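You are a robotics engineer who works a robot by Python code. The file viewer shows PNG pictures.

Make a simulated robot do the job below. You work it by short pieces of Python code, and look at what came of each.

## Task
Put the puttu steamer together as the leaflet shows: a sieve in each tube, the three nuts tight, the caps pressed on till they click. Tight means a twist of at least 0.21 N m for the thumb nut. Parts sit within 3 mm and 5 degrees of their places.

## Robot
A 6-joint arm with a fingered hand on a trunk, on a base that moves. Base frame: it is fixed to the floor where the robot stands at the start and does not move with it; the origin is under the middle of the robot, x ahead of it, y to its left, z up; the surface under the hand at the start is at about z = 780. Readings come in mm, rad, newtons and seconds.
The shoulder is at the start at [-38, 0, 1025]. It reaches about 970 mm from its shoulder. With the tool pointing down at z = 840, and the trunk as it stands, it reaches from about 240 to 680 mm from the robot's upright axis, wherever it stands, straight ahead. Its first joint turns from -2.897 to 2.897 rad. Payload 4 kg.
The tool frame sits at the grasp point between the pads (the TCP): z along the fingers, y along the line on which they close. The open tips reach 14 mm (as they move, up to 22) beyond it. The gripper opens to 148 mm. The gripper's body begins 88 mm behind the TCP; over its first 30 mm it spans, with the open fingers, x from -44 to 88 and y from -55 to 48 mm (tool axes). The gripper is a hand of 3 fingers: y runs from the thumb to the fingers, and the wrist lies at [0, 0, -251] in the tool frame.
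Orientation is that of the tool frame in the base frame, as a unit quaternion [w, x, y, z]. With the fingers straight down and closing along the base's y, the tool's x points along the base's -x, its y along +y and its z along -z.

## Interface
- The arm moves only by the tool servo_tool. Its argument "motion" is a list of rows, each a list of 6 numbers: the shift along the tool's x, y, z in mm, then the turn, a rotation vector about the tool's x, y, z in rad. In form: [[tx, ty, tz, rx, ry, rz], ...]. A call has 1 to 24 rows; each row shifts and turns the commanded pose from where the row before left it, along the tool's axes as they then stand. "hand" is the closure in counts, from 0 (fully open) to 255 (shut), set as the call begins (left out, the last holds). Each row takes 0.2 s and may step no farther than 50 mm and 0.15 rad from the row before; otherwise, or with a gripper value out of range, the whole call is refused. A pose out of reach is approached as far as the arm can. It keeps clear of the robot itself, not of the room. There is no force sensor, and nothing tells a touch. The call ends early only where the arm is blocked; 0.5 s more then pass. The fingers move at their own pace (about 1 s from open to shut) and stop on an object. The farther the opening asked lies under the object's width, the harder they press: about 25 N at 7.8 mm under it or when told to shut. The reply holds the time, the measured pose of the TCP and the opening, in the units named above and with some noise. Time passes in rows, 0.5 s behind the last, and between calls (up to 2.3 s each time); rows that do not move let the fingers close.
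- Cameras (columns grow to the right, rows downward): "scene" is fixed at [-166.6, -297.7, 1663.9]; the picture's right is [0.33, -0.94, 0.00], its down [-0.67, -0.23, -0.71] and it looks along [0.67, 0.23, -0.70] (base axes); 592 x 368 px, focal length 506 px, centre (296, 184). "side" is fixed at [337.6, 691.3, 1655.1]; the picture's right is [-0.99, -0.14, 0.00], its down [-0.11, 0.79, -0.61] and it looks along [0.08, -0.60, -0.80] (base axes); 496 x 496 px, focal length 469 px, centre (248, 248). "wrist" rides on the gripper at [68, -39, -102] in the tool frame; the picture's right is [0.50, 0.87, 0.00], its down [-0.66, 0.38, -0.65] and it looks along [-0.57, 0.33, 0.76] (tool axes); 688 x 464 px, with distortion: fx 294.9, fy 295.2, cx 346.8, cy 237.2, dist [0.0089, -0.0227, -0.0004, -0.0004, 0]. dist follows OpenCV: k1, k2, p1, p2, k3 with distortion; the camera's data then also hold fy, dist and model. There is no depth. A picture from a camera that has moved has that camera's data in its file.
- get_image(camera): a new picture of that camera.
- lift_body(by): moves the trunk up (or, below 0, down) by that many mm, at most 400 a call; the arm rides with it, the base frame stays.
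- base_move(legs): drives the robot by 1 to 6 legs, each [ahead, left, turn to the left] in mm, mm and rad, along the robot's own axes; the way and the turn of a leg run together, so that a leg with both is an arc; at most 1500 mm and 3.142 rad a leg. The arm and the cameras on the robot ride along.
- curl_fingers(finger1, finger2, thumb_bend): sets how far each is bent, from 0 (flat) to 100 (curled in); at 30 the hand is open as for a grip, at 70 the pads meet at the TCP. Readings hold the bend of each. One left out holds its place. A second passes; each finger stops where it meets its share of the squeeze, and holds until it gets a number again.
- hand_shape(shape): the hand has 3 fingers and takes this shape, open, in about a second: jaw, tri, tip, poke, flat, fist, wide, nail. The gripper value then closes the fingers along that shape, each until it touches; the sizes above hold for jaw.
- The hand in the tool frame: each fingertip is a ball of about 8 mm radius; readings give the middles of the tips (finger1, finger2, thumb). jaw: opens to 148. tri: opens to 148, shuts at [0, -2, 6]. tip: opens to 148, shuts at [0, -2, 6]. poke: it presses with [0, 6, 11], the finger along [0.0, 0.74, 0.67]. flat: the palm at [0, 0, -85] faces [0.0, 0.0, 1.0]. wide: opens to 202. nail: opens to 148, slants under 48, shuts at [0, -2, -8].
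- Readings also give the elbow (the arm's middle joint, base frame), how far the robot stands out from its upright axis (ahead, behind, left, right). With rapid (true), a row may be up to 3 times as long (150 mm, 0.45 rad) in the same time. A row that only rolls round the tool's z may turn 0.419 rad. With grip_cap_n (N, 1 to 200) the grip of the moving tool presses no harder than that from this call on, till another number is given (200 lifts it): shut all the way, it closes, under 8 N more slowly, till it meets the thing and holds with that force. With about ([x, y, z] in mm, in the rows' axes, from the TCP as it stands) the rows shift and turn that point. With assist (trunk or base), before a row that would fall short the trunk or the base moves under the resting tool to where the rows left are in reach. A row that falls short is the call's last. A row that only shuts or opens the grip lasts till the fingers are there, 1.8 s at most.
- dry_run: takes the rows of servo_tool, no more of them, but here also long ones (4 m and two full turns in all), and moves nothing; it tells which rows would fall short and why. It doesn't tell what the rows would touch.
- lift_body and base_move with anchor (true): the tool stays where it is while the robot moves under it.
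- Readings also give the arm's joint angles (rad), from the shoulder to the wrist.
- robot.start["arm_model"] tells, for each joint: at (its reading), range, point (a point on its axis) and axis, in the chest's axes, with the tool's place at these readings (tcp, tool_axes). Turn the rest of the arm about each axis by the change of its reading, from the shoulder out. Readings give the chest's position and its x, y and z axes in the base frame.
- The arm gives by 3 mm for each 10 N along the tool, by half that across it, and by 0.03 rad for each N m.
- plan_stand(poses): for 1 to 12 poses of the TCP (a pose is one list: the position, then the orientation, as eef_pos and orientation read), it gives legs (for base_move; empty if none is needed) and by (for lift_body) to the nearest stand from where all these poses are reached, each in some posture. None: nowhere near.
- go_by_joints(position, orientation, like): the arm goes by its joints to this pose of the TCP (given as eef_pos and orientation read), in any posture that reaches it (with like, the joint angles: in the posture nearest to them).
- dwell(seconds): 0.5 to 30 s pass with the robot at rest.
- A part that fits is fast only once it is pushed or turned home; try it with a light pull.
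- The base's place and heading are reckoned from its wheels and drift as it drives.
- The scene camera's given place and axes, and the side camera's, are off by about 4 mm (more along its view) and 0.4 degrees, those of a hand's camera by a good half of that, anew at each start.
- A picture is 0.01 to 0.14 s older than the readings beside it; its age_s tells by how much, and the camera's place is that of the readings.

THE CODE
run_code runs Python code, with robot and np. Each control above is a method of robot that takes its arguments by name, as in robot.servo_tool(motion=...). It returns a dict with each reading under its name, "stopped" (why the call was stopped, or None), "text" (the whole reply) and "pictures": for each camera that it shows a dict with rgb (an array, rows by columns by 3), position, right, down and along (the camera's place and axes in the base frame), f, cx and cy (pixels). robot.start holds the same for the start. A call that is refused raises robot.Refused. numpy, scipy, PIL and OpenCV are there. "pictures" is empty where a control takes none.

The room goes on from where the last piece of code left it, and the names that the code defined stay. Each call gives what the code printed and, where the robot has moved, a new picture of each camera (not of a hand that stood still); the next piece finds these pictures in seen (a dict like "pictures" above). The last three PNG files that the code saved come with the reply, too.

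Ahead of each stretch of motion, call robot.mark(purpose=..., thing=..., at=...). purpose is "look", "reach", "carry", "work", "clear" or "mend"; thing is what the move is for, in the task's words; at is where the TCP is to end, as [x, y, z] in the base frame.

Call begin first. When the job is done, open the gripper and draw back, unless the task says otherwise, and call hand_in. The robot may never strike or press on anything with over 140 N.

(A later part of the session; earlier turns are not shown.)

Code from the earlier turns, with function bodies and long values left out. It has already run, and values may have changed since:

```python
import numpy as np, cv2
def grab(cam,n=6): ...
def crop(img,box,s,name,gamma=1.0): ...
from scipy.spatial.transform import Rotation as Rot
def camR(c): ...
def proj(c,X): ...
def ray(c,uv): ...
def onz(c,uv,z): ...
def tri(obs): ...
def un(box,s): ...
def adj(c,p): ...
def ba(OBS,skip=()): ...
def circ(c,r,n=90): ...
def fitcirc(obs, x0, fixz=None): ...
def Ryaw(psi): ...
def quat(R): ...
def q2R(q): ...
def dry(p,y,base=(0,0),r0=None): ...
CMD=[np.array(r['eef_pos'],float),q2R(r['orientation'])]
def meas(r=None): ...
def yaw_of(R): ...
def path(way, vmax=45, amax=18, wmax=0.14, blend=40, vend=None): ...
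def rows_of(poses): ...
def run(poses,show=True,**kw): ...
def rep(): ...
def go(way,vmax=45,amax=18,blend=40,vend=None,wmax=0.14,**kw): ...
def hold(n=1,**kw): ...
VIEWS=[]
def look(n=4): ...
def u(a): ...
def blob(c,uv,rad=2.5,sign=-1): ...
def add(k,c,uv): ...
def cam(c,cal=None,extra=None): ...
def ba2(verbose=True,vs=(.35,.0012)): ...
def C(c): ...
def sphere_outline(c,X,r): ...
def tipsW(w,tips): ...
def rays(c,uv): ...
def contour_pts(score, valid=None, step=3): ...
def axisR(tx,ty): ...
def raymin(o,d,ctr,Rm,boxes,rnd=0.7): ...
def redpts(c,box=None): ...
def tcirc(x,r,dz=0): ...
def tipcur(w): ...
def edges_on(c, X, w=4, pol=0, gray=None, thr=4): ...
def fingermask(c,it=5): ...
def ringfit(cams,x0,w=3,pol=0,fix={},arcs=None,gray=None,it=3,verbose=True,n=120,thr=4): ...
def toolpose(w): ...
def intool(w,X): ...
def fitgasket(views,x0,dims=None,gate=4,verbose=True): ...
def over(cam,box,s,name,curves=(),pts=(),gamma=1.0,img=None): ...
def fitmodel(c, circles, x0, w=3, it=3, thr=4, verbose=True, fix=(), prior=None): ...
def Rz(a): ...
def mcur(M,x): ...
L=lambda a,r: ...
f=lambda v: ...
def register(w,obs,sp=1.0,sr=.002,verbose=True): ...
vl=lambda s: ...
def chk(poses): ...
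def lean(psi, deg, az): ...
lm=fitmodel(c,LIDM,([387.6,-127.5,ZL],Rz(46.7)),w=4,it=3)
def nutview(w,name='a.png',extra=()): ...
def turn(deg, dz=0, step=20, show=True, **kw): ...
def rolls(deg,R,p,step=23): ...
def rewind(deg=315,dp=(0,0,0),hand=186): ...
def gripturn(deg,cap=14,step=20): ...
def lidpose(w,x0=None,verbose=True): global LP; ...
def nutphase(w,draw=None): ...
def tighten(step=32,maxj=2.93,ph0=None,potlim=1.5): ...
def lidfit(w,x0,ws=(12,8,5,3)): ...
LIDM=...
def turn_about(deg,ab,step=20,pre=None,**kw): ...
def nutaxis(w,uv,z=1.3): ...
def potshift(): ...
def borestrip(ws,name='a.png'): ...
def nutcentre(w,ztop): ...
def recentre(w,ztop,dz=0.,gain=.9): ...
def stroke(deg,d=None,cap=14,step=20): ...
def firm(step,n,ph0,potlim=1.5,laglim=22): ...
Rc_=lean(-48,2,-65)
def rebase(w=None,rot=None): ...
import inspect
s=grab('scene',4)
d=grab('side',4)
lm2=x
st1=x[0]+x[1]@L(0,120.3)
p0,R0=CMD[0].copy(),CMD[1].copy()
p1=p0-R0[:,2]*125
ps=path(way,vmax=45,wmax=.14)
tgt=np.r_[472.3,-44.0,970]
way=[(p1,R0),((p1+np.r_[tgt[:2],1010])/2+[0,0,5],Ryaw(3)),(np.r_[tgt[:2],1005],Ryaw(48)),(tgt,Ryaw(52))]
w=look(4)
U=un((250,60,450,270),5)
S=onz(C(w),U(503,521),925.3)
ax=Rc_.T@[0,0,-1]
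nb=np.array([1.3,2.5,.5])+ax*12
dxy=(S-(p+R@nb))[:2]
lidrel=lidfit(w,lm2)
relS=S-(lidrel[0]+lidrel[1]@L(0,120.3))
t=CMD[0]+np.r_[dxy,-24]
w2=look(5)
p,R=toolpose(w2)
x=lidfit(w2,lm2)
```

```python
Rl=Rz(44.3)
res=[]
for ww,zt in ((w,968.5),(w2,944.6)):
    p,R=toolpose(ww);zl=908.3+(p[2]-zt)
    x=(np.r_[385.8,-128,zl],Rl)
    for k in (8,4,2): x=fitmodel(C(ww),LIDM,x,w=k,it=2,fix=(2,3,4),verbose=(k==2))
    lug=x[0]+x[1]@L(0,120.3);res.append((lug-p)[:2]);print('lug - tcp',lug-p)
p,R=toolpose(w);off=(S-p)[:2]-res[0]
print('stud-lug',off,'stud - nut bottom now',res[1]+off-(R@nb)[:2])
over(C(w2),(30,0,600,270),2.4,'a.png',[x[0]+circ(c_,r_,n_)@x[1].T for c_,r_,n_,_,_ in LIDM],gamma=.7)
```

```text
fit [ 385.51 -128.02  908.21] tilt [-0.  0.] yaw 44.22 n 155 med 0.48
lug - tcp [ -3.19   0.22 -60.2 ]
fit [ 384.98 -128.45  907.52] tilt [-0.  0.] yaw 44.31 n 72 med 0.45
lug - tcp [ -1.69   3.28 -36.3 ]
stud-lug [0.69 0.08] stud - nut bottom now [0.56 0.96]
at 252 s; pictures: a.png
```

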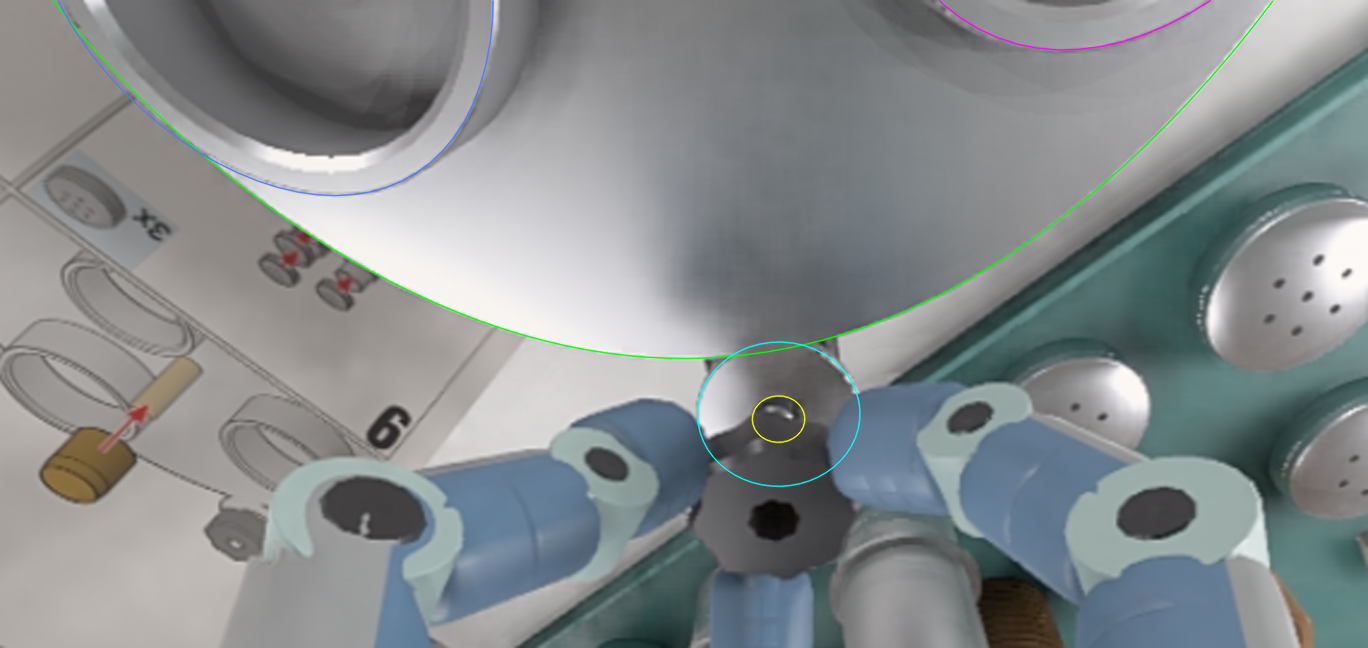

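```python
t=CMD[0]+[.6,1.0,0]
run([(t+[0,0,-3],CMD[1]),(t+[0,0,-7],CMD[1]),(t+[0,0,-11],CMD[1]),(t+[0,0,-14],CMD[1]),(t+[0,0,-16.5],CMD[1])])
w=look(4);print(toolpose(w)[0],nutphase(w));nutview(w,'a.png');
```

```text
t 253.1 pos [474.6 -46.9 929.4] err [ 2.65 -1.79 -0.1 ] rot err deg [0.16 0.22 0.36] yaw 52.4 w 26.0 tips [[19.0, 10.9, 4.8], [-17.6, 10.0, 5.7], [0.4, -17.8, 5.4]] j [0.209, 0.407, 0.0, 2.009, 0.045, 0.579, -1.888]
[475.01 -47.3  929.1 ] (array([ 0.11,  2.97,  1.37, -4.62]), np.float64(-39.971291281000184))
at 253 s; pictures: scene, wrist, side, a.png
```

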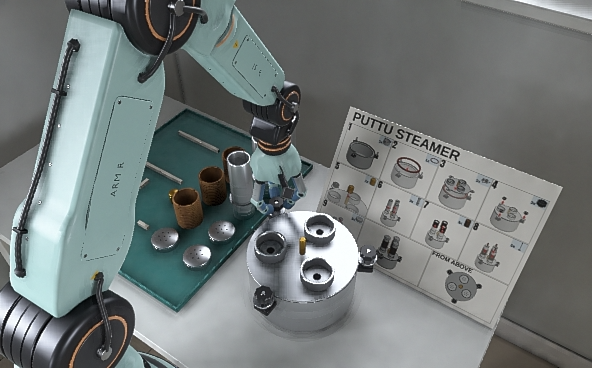

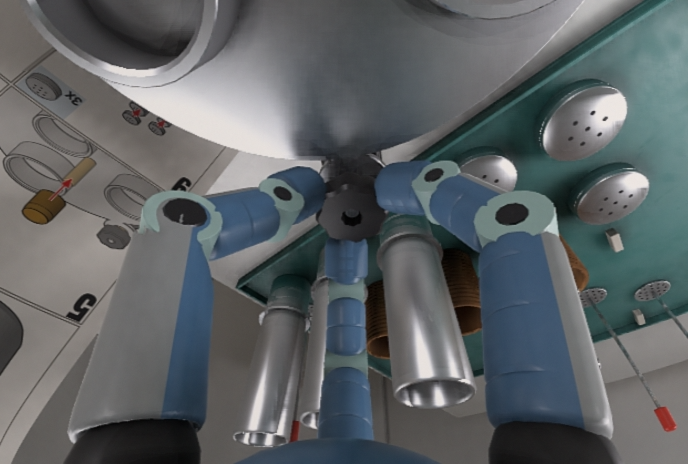

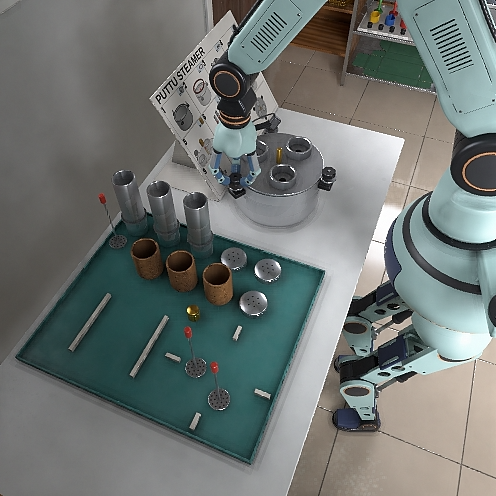

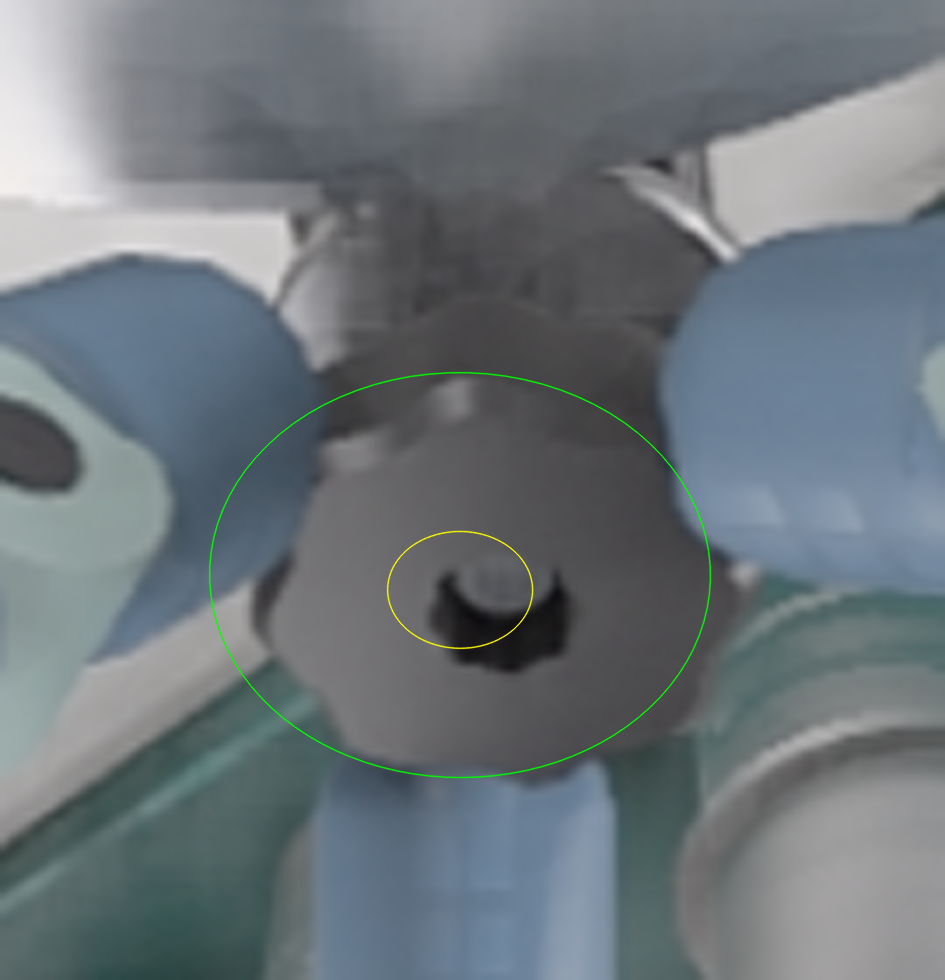

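```python
robot.mark(purpose='work',thing='third thumb nut',at=[473,-45,923])
Un=un((280,130,415,270),7)
ab=nutaxis(w,Un(502,607),z=.5);print(ab)
wa=w
POTBOX=(358,243,378,272);Sref=grab('scene',4)
turn_about(274,[ab[0],ab[1],0],pre=3.0)
w=look(4);print(toolpose(w)[0],nutphase(w),potshift());nutview(w,'a.png');borestrip([wa,w],'b.png');
```

```text
[1.24 2.3  0.45]
t 256.8 pos [474.6 -43.  927.7] err [ 1.64 -1.31  1.19] rot err deg [0.12 0.17 0.16] yaw 138.1 w 26.4 tips [[19.0, 10.9, 4.8], [-16.8, 10.5, 4.7], [0.4, -17.8, 5.4]] j [0.202, 0.41, 0.0, 2.011, 0.047, 0.572, 2.901]
[476.41 -42.73 927.24] (array([ 0.4 ,  3.73,  0.7 , -8.52]), np.float64(-53.401682897181544)) [array([0.  , 0.04], dtype=float32)]
at 257 s; pictures: scene, wrist, side, a.png, b.png
```

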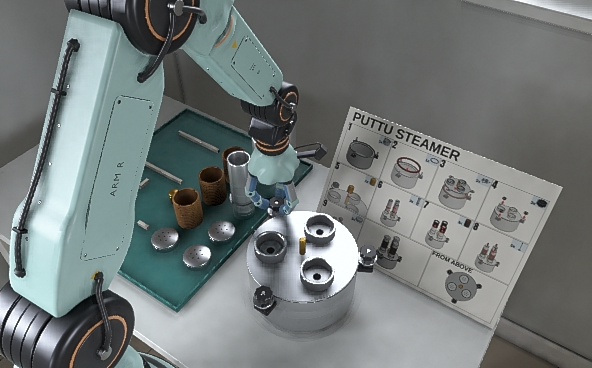

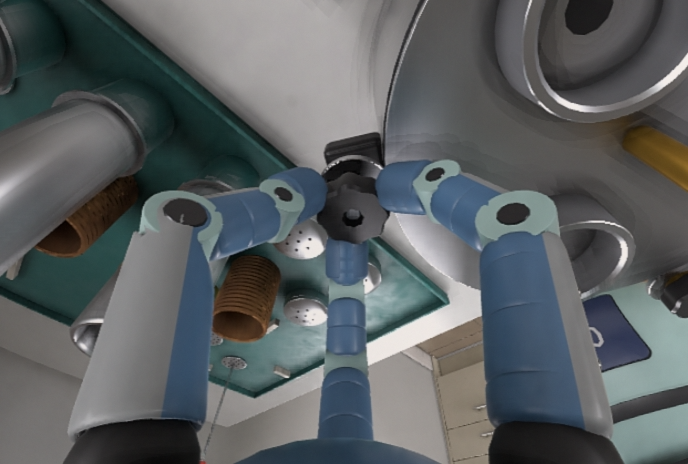

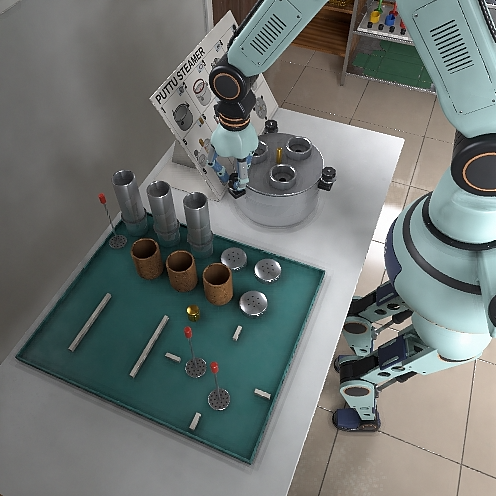

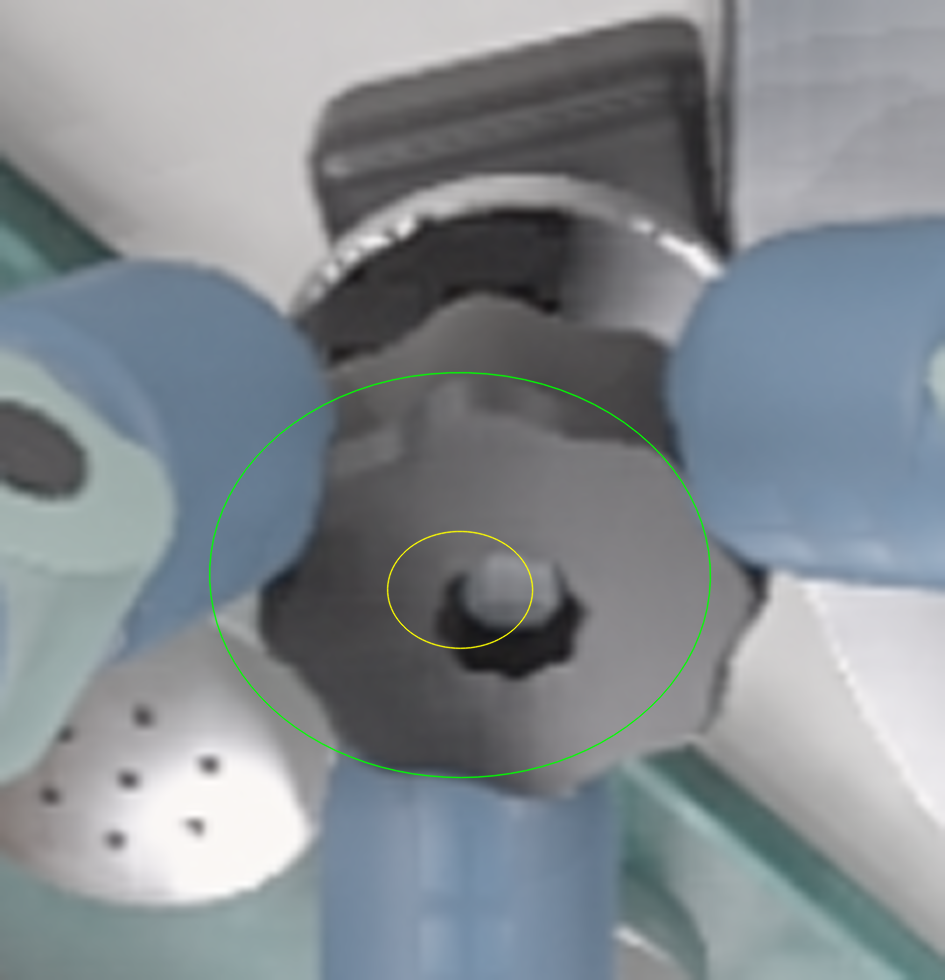

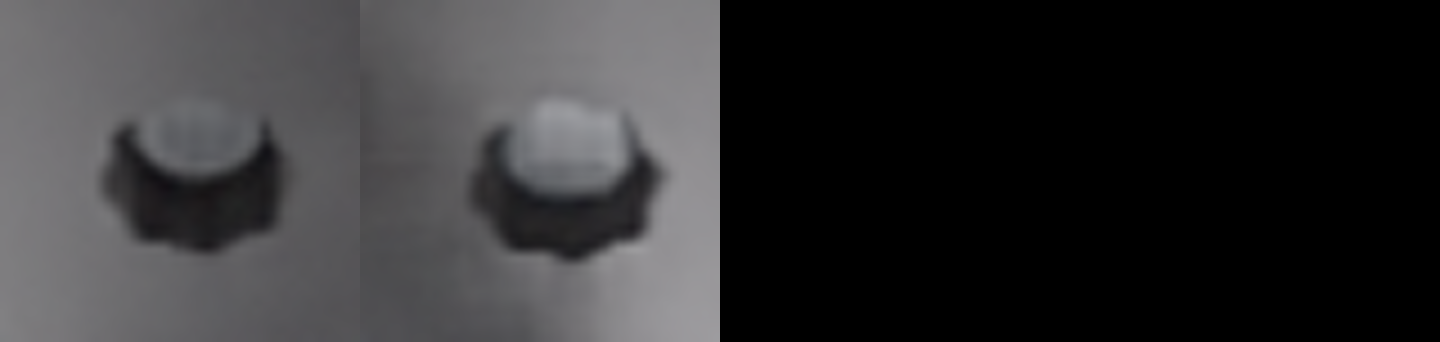

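```python
p,R=toolpose(w);dp=R@np.array([.6,3.4,0]);dp[2]=0;print(dp)
ztop=927.3
rewind(330,dp=dp*.9+[0,0,.8],hand=178)
w=look(3);dd=recentre(w,ztop,dz=.6);print(dd)
if np.abs(dd).max()<3:
    stroke(330,dd);w=look(3);print(nutphase(w),potshift());ztop-=330/360*1.25
nutview(w,'a.png');
```

```text
[-3.4  -0.61  0.  ]
t 261.5 pos [471.8 -43.5 925.9] err [ 1.89 -1.26 -1.41] rot err deg [-0.06  0.07  0.16] yaw 108.1 w 46.1 tips [[24.9, 14.7, 5.6], [-26.8, 15.9, 6.1], [0.2, -30.7, 6.3]] j [0.202, 0.407, 0.0, 2.026, 0.042, 0.557, -2.857]
nut off [ 0.61 -0.24  2.34] phase 8.2
[ 0.55 -0.21  2.11]
t 267.2 pos [471.1 -44.1 927.5] err [ 0.64 -1.65 -1.91] rot err deg [-0.03  0.17 -0.16] yaw 137.8 w 27.6 tips [[17.2, 10.0, 6.2], [-17.8, 9.2, 4.6], [-0.3, -20.9, 4.9]] j [0.204, 0.405, 0.0, 2.023, 0.042, 0.564, 2.908]
(array([-0.6 ,  0.24,  0.74,  8.88]), np.float64(-51.015385414473116)) [array([-0.03, -0.12], dtype=float32)]
at 267 s; pictures: scene, wrist, side, a.png
```

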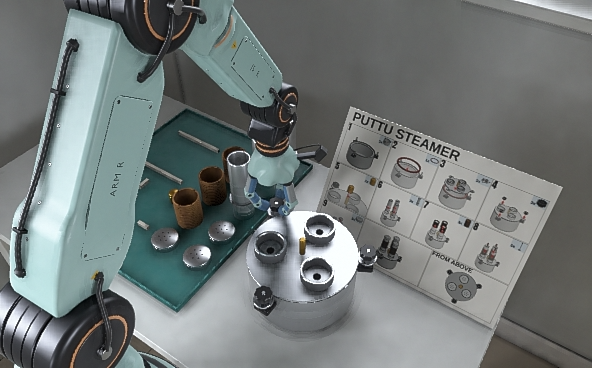

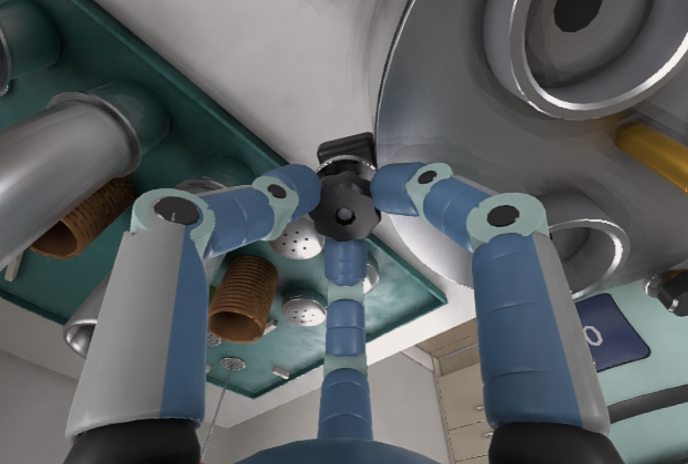

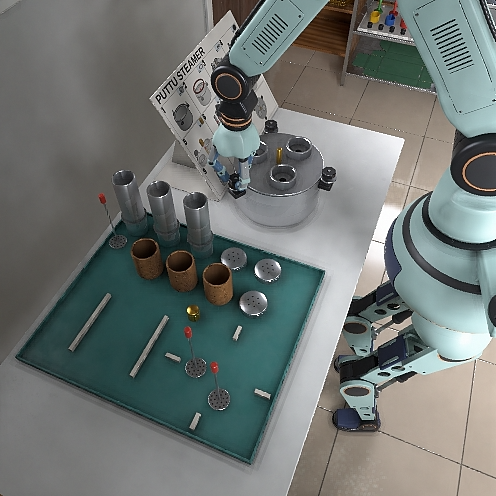

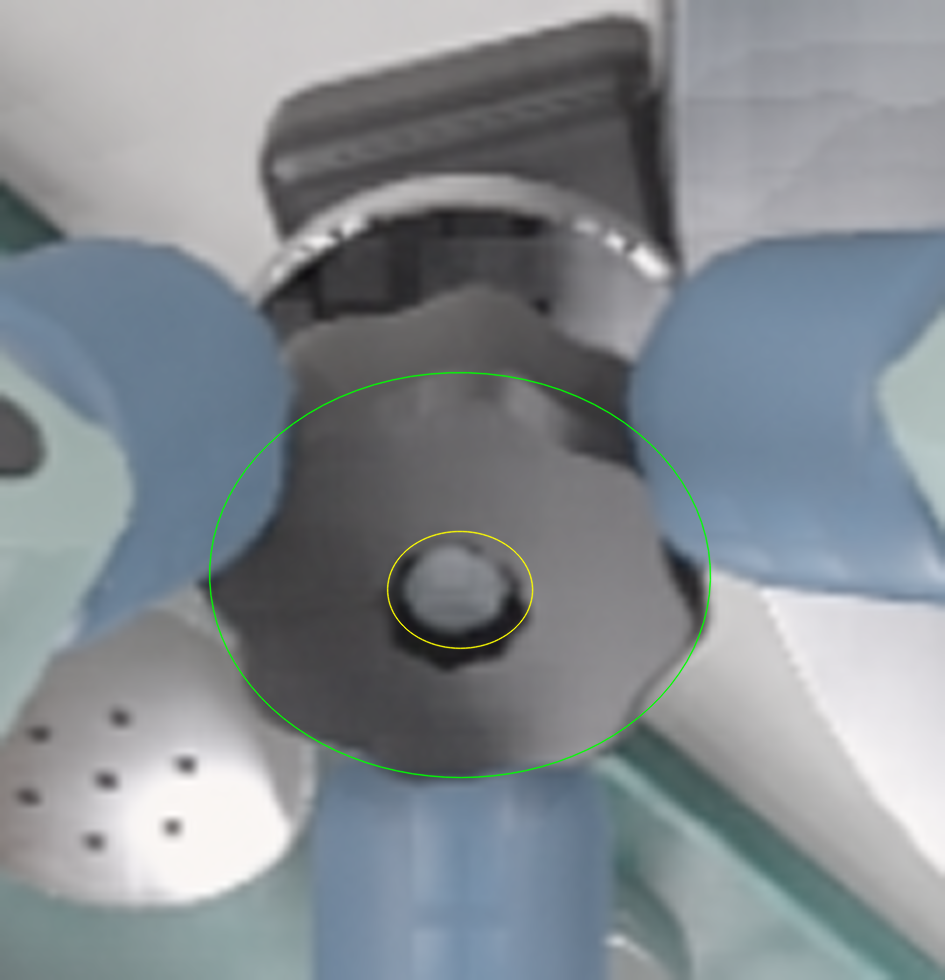

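```python
tot3=604;ws_=[w]
for k in range(2):
    rewind(330,hand=182)
    w=look(3);ph=nutphase(w)[0][3];dd=recentre(w,ztop,dz=.3)
    if np.abs(dd).max()>3:print('check');break
    stroke(330,dd);w=look(3);v=nutphase(w);ps_=potshift();print(v,ps_);ztop-=330/360*1.25;tot3+=330;ws_.append(w)
    if abs((v[0][3]-ph+22.5)%45-22.5)>7 or np.abs(ps_[0]).max()>.5:print('resistance?');break
print(tot3,ztop)
nutview(w,'a.png');borestrip(ws_,'b.png');
```

```text
t 271.7 pos [473.  -44.4 928.8] err [ 2.54 -1.95 -0.61] rot err deg [-0.   -0.03  0.51] yaw 108.5 w 43.0 tips [[25.0, 14.8, 6.4], [-24.5, 15.2, 6.1], [-0.1, -29.9, 5.8]] j [0.204, 0.401, 0.0, 2.023, 0.049, 0.564, -2.866]
nut off [-0.92  0.79 -2.23] phase 22.1
t 277.4 pos [471.5 -44.4 925.4] err [ 1.87 -2.66 -2.  ] rot err deg [ 0.05 -0.24 -0.16] yaw 137.8 w 26.7 tips [[18.0, 9.9, 4.8], [-18.1, 10.0, 4.7], [-0.5, -20.8, 5.9]] j [0.204, 0.405, 0.0, 2.028, 0.047, 0.553, 2.904]
(array([ -1.69,   1.52,   1.37, -21.06]), np.float64(-52.003189170483274)) [array([-0.21, -0.28], dtype=float32)]
t 282.0 pos [471.7 -41.  927.3] err [ 2.07  0.74 -0.1 ] rot err deg [0.1  0.03 0.16] yaw 108.1 w 41.7 tips [[25.2, 14.1, 5.7], [-25.7, 14.3, 6.2], [0.0, -29.2, 5.7]] j [0.204, 0.401, 0.0, 2.03, 0.047, 0.557, -2.859]
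nut off [ 0.46  1.   -2.36] phase -12.9
t 288.0 pos [471.8 -41.4 921.9] err [ 1.75 -0.56 -3.38] rot err deg [0.13 0.   0.  ] yaw 138.0 w 25.8 tips [[19.5, 9.3, 4.5], [-16.3, 9.4, 6.0], [0.1, -21.4, 6.2]] j [0.201, 0.41, 0.0, 2.026, 0.049, 0.552, 2.906]
(array([ 0.49,  0.81,  0.3 , -8.72]), np.float64(-53.06639059886324)) [array([-0.26, -0.27], dtype=float32)]
1264 923.8624999999998
at 288 s; pictures: scene, wrist, side, a.png, b.png
```

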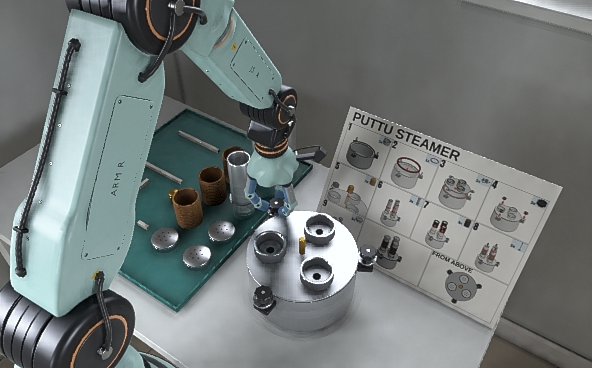

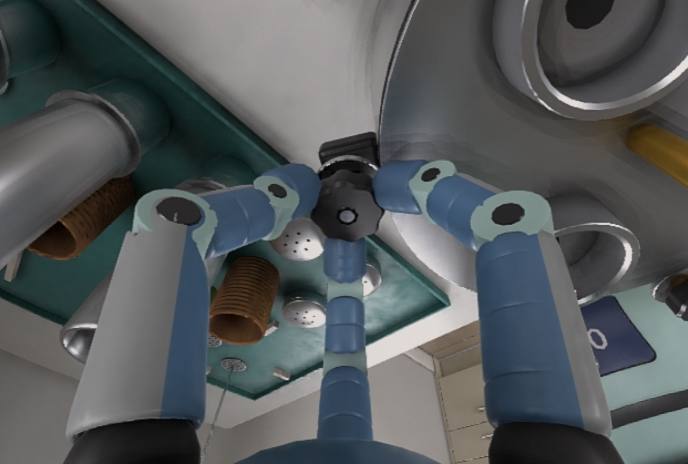

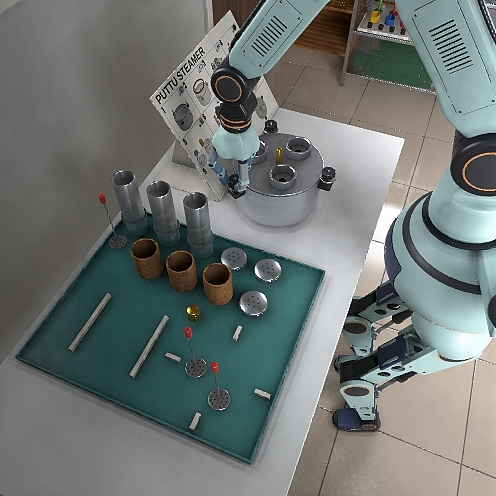

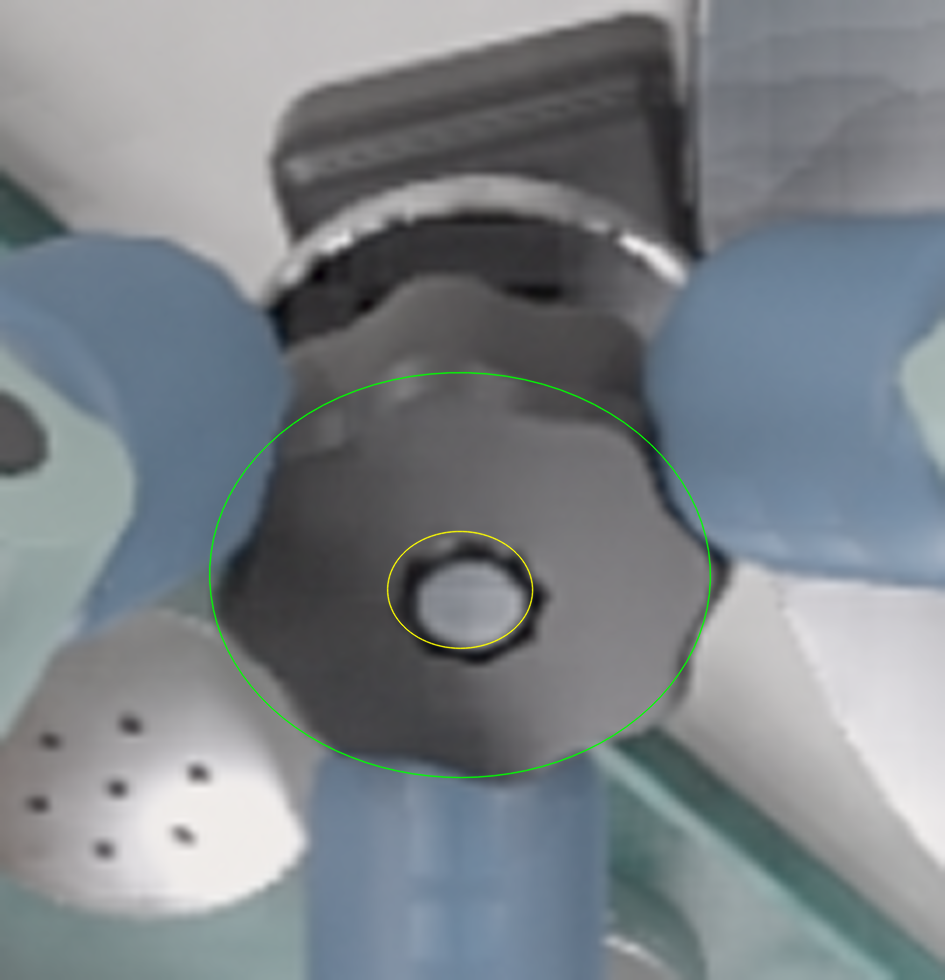

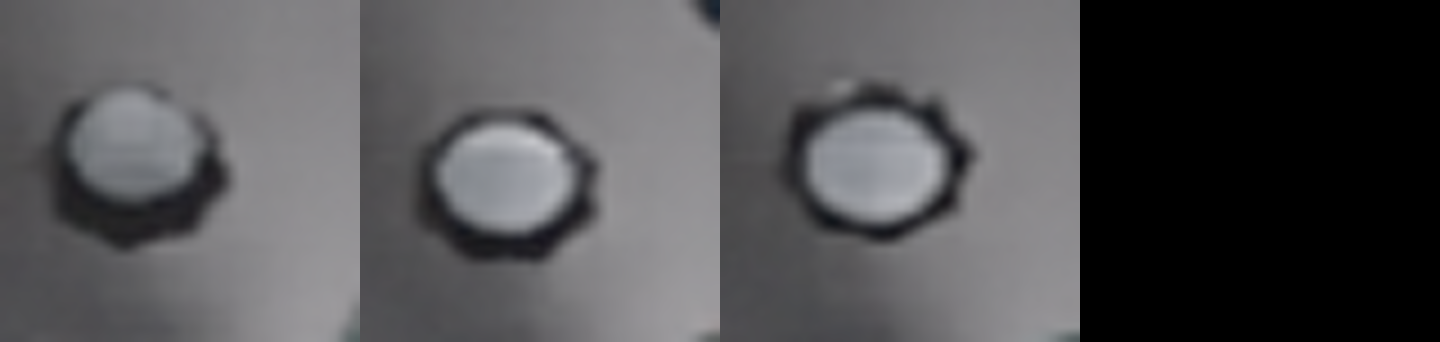

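```python
rewind(330,hand=182)
w=look(3);ph=nutphase(w)[0][3];dd=recentre(w,ztop,dz=0.);dd[2]=np.clip(dd[2],-.4,.4);print(dd,CMD[0])
if np.abs(dd).max()<3:
    stroke(190,dd);w=look(3);v=nutphase(w);print(v,potshift());tot3+=190
    ph0=v[0][3]
    print('hit',tighten(32,ph0=ph0))
nutview(VIEWS[-1],'a.png');
```

```text
t 292.6 pos [470.8 -42.5 923.9] err [ 0.75 -1.66 -1.38] rot err deg [ 0.   -0.03  0.16] yaw 108.1 w 43.6 tips [[26.2, 15.9, 5.9], [-24.9, 14.4, 6.4], [0.4, -28.8, 5.3]] j [0.202, 0.408, 0.0, 2.028, 0.049, 0.552, -2.861]
nut off [1.41 0.01 0.07] phase 10.9
[1.27 0.01 0.06] [470.05 -40.84 925.28]
t 297.0 pos [473.1 -44.  923.8] err [ 1.78 -3.17 -1.54] rot err deg [-0.    0.22 -0.2 ] yaw -82.2 w 27.8 tips [[16.9, 10.6, 5.5], [-16.7, 10.3, 5.9], [0.0, -21.3, 4.6]] j [0.201, 0.415, 0.0, 2.019, 0.042, 0.559, 0.469]
(array([-1.33,  0.4 ,  0.78,  5.59]), np.float64(-47.984623517203566)) [array([-0.58, -0.57], dtype=float32)]
turned 32 lag -4.3 [-1.06  0.89  1.21] pot [-0.31 -0.05] yaw err -0.17 -0.09 z 922.8 [[17.9, 10.7, 6.0], [-17.1, 11.0, 6.2], [0.3, -20.1, 5.0]]
turned 64 lag -10.9 [-0.94  1.57  2.97] pot [-0.57 -0.06] yaw err 0.22 0.07 z 922.7 [[19.2, 8.8, 5.5], [-15.4, 11.4, 4.4], [0.3, -20.1, 5.0]]
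hit True
at 299 s; pictures: scene, wrist, side, a.png
```

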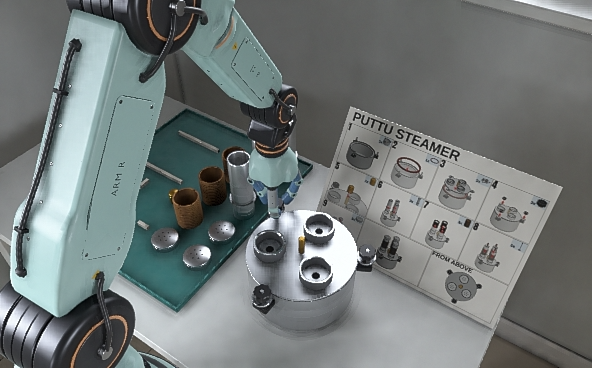

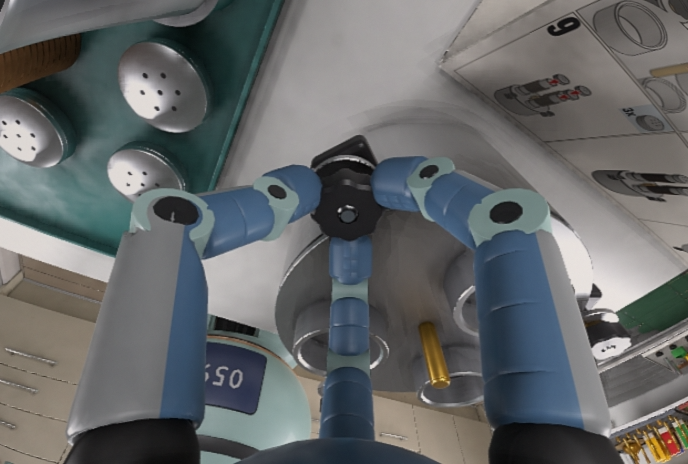

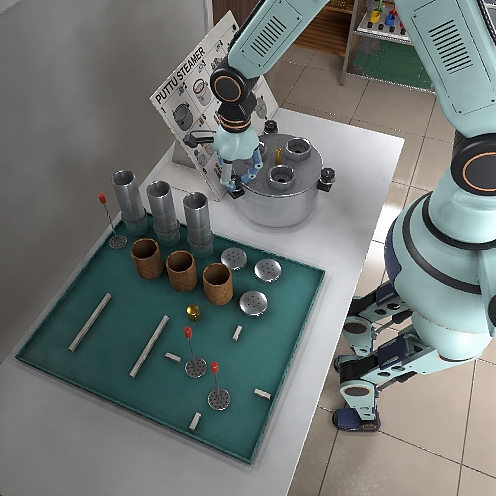

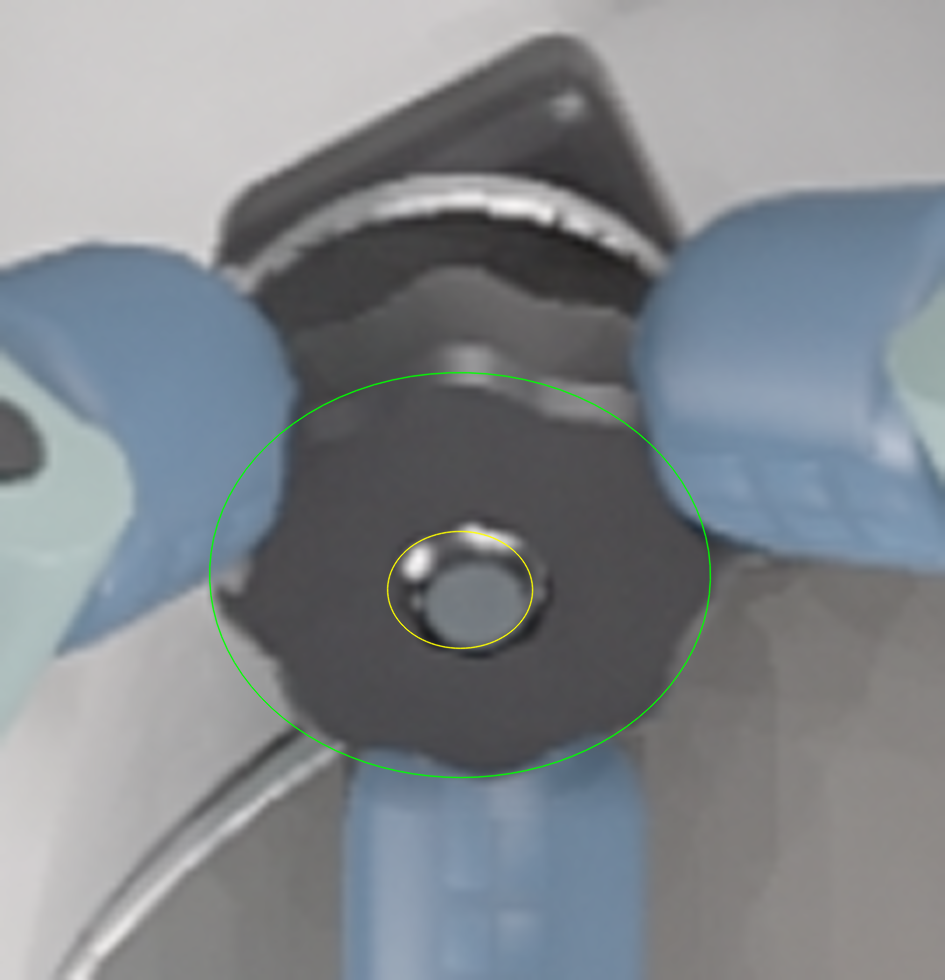

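```python
def torq(n=6):
    ys=[]
    for i in range(n):
        g=grab('wrist',1);g['name']='wrist';R=toolpose(g)[1];ys.append(np.degrees(Rot.from_matrix(R@CMD[1].T).as_rotvec())[2])
    print('yaw errs',np.array(ys),'mean %.2f'%np.mean(ys));return np.mean(ys)
torq()
firm(16,2,ph0,potlim=1.5,laglim=24)
torq()
nutview(VIEWS[-1],'a.png');print(potshift())
```

```text
yaw errs [0.07 0.07 0.07 0.07 0.07 0.07] mean 0.07
turned 16 lag -15.0 [0.46 1.96 2.19] pot [0.13 0.38] yaw err 0.46 0.49 z 922.6 [[19.2, 8.8, 5.5], [-15.6, 7.3, 5.1], [0.3, -20.1, 5.0]]
turned 32 lag -22.5 [2.88 1.94 1.34] pot [0.72 1.01] yaw err 0.57 0.43 z 924.6 [[22.7, 7.9, 5.1], [-13.9, 8.4, 5.0], [-0.4, -18.9, 5.0]]
yaw errs [0.43 0.43 0.43 0.43 0.43 0.43] mean 0.43
[array([-0.37,  0.4 ], dtype=float32)]
at 301 s; pictures: scene, wrist, side, a.png
```

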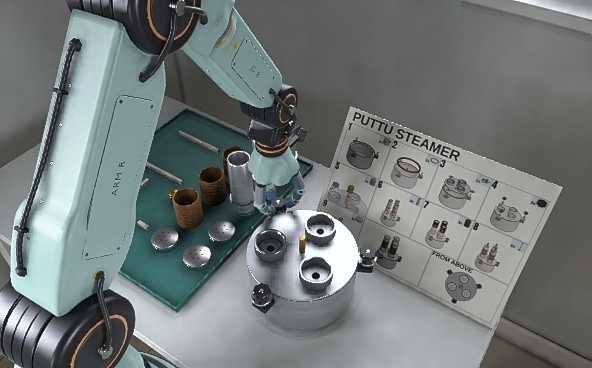

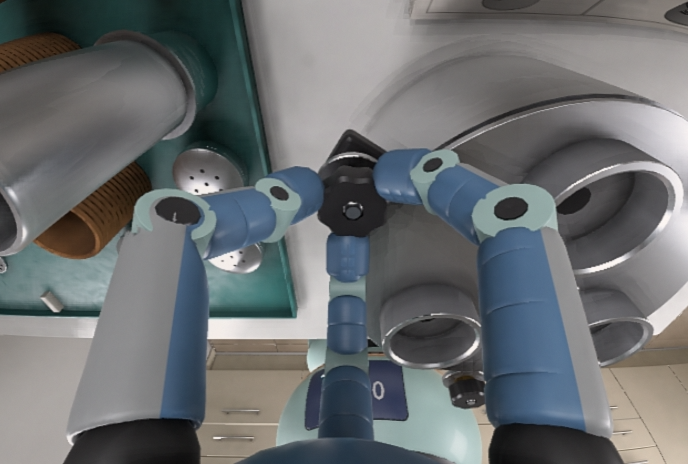

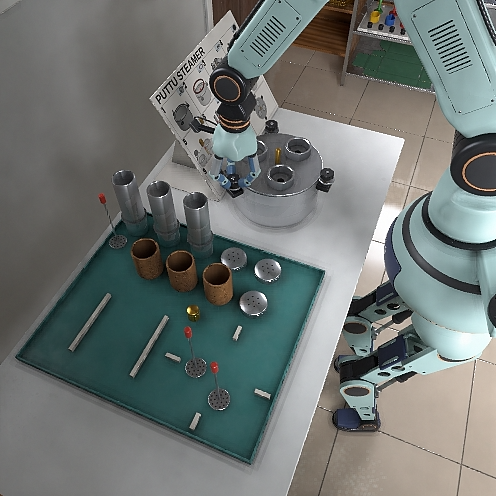

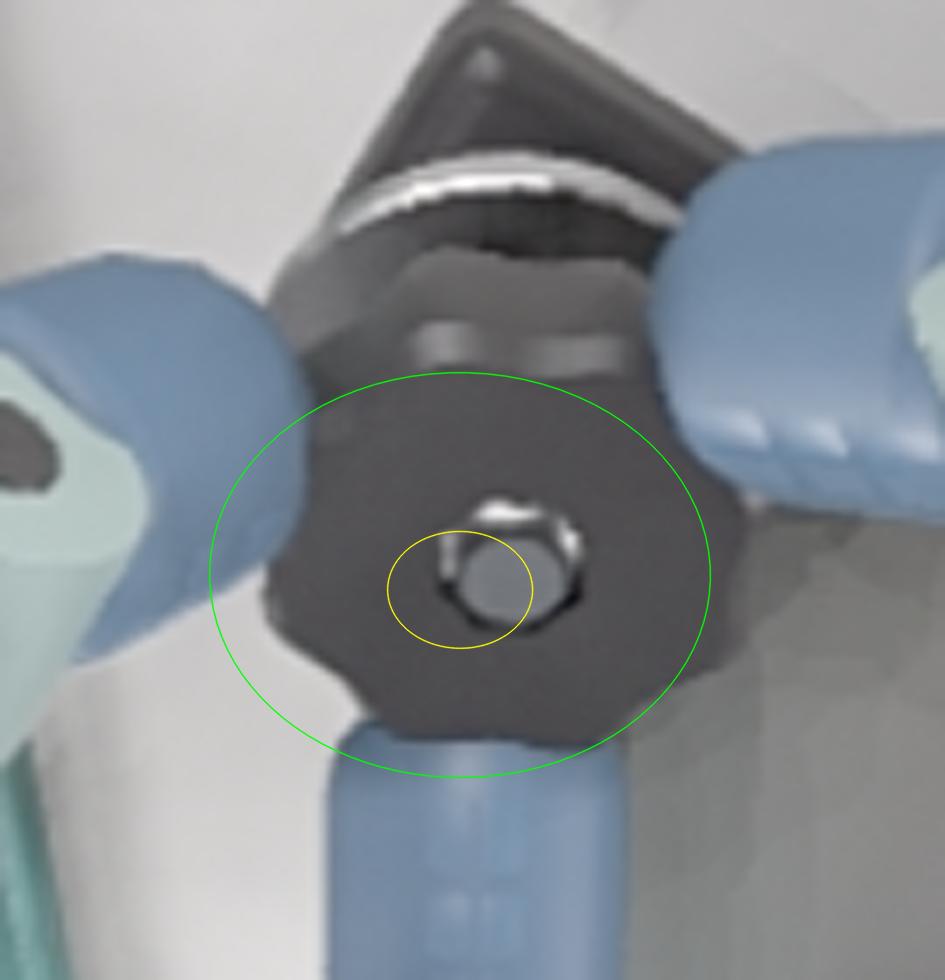

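```python
phA=nutphase(VIEWS[-1])[0][3]
turn(16,hand=255,grip_cap_n=21)
w=look(3);v=nutphase(w);print(phA,v,potshift());torq(1)
nutview(w,'a.png');
```

```text
t 302.3 pos [475.8 -42.  922.6] err [ 4.48 -1.17 -2.74] rot err deg [-0.49 -0.03  0.91] yaw 166.9 w 27.4 tips [[22.7, 7.9, 5.1], [-12.3, 9.9, 3.8], [-0.5, -19.0, 4.2]] j [0.197, 0.414, 0.0, 2.019, 0.035, 0.552, 2.417]
-16.944024925559646 (array([  3.2 ,   2.12,   1.05, -18.6 ]), np.float64(-50.958669538111664)) [array([-0.05,  0.86], dtype=float32)]
yaw errs [0.73] mean 0.73
at 302 s; pictures: scene, wrist, side, a.png
```

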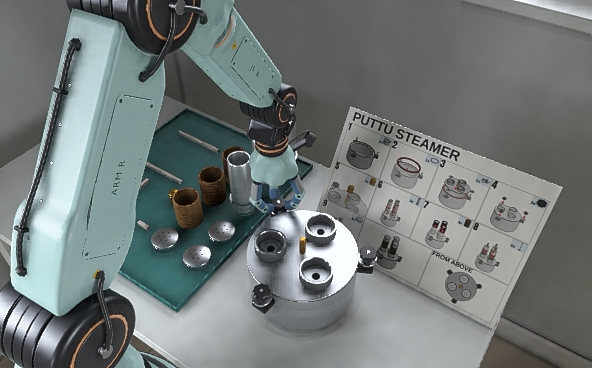

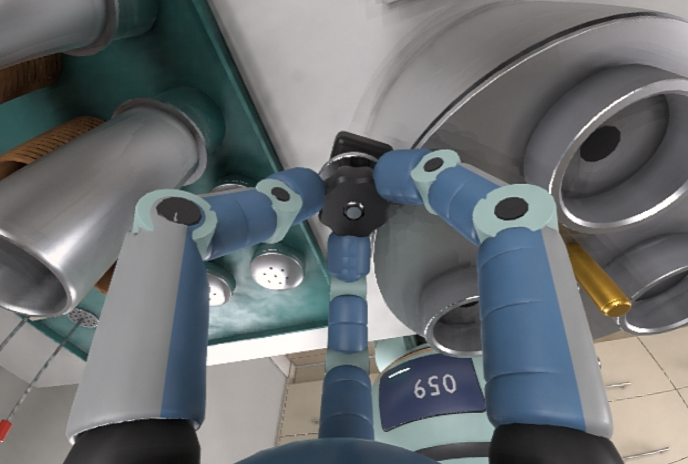

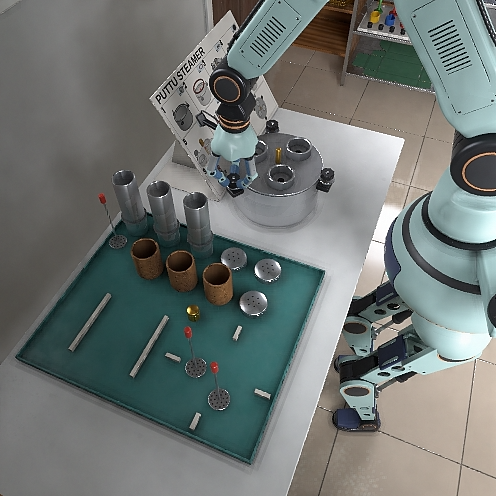

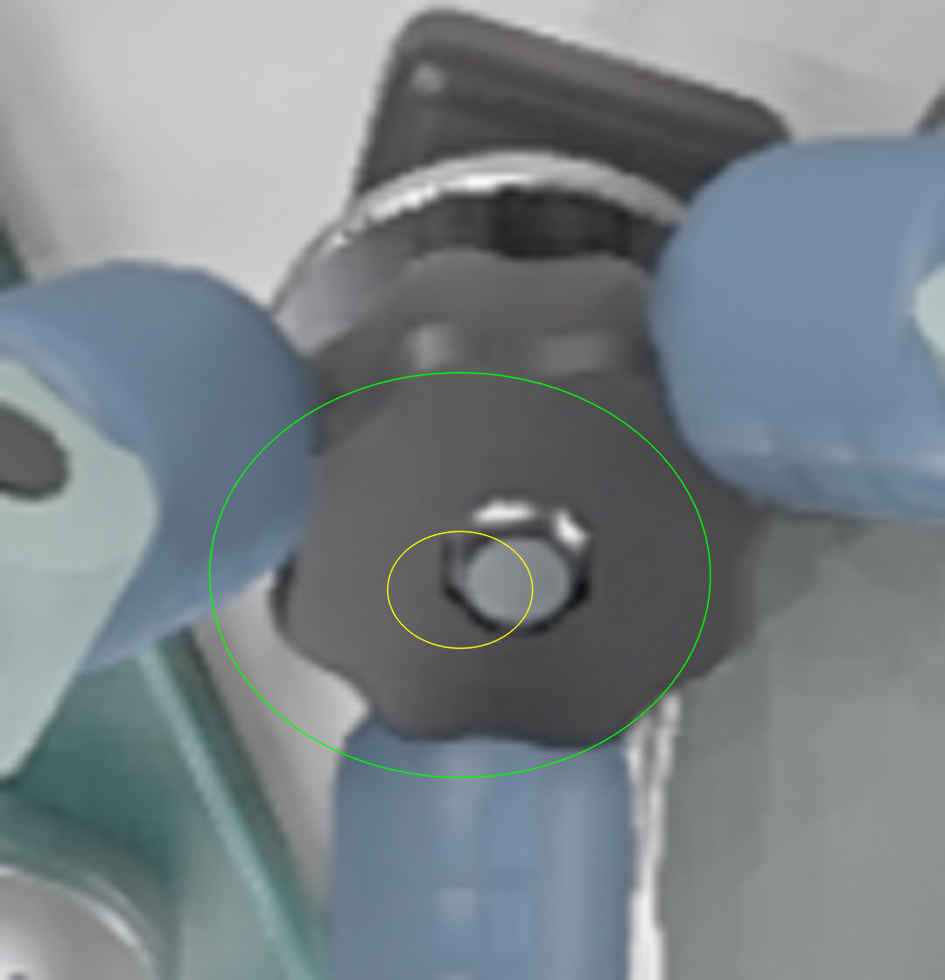

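```python
s=grab('scene',4);s['name']='scene';d=grab('side',4);d['name']='side'
x=lm2
for ww in (4,3,2): x=fitmodel([C(s),C(d)],LIDM,x,w=ww,it=2,verbose=(ww==2))
lm3=x;n1=x[0]+x[1]@L(120,120.3);print(n1)
p0,R0=CMD[0].copy(),CMD[1].copy();print(p0,yaw_of(R0))
way=[(p0+[0,0,42],R0),(np.r_[(p0[:2]+n1[:2])/2,970],Ryaw(-125)),(np.r_[n1[:2],964],Ryaw(-62)),(np.r_[n1[:2],940],Ryaw(-60))]
ps=[(p0,R0)]+path(way,blend=22);print(len(ps))
if chk(ps):
    robot.mark(purpose='reach',thing='first thumb nut',at=[float(n1[0]),float(n1[1]),923])
    run(ps,hand=174)
    w=look(4);x=lidfit(w,lm3);print(x[0]+x[1]@L(120,120.3))
    over(C(w),(250,60,450,270),5,'a.png',[circ(np.r_[n1[:2],922.8],15.5),circ(np.r_[n1[:2],925.3],3.5)],gamma=.7)
```

```text
fit [ 386.56 -127.69  907.14] tilt [-0.31 -0.31] yaw 42.51 n 1178 med 0.50
[271.82 -91.55 906.33]
[471.32 -40.83 925.34] 0.0
28
would fall short: row 5, 6, 7, 8, 9, 10, 11, 12, 13, 14 (row 5: joint 6 at its end (1 is at the shoulder); short by 9.0 mm and 0.227 rad; no clear posture reaches the last pose from here; it does with the base 0.0 mm ahead and 100.0 to the left; it does with t
at 302 s; pictures: scene, wrist, side
```

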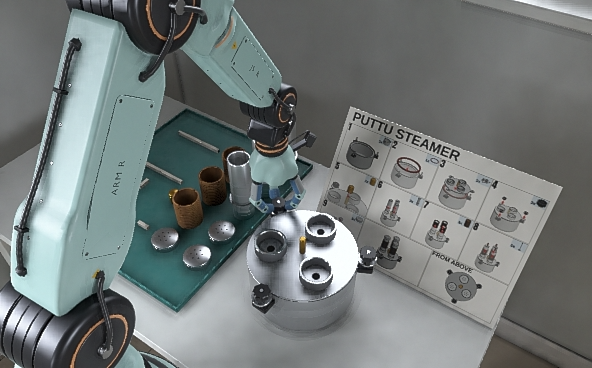

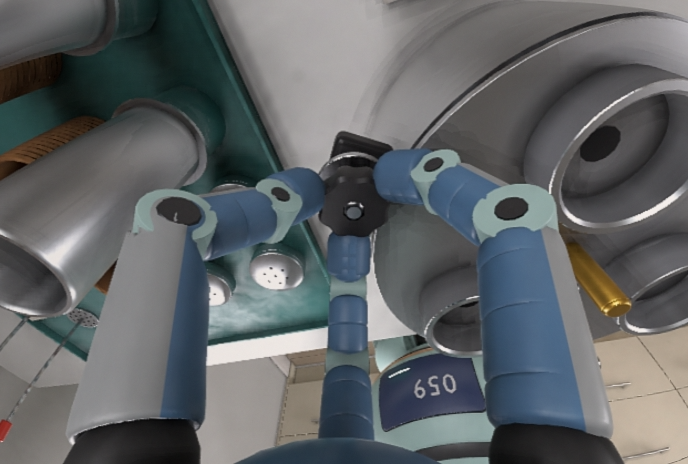

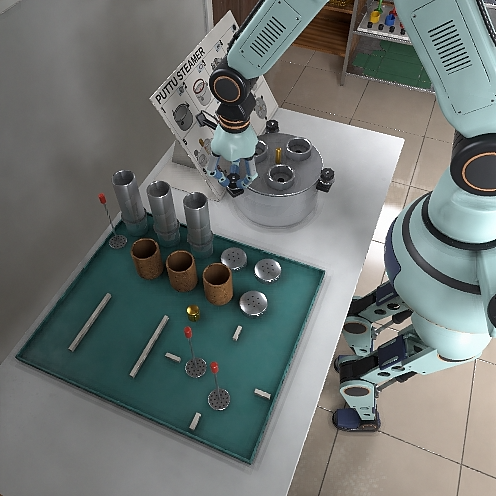

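```python
import types,dis
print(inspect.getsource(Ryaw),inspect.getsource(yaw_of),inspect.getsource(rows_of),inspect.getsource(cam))
def gl(co):
    o={i.argval for i in dis.get_instructions(co) if i.opname=='LOAD_GLOBAL'}
    for c_ in co.co_consts:
        if isinstance(c_,types.CodeType):o|=gl(c_)
    return o
use={}
for n_,f_ in list(globals().items()):
    if isinstance(f_,types.FunctionType) and f_.__globals__ is globals():
        for g_ in gl(f_.__code__):
            if g_ in globals() and not callable(globals()[g_]) and not isinstance(globals()[g_],types.ModuleType):use.setdefault(g_,[]).append(n_)
for k_,v_ in use.items():print(k_,v_)
print(CMD[1],meas()[1])
```

```text
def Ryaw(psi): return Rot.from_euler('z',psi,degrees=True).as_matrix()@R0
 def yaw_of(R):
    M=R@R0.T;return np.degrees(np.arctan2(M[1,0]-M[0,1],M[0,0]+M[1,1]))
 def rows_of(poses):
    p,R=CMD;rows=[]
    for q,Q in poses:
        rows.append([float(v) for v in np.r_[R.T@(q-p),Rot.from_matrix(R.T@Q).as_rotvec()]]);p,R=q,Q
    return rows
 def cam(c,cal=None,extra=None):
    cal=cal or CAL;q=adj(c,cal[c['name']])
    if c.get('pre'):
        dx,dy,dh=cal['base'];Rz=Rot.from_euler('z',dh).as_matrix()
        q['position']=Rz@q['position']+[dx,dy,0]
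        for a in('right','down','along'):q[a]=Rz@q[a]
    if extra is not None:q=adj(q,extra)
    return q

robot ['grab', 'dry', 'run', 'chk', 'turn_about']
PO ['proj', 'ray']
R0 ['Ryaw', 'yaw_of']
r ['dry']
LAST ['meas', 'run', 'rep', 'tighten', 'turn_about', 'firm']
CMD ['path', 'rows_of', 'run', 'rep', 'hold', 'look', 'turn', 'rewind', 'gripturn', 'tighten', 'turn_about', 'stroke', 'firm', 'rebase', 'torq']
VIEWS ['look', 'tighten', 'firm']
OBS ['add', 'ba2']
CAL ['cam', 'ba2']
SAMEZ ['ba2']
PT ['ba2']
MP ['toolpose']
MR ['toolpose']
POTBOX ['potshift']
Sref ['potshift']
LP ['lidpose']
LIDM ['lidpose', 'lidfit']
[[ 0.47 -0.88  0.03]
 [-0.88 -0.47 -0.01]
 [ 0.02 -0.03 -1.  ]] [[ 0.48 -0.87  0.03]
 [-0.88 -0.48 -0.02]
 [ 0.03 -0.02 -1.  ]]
at 302 s; pictures: none, as the robot has not moved
```

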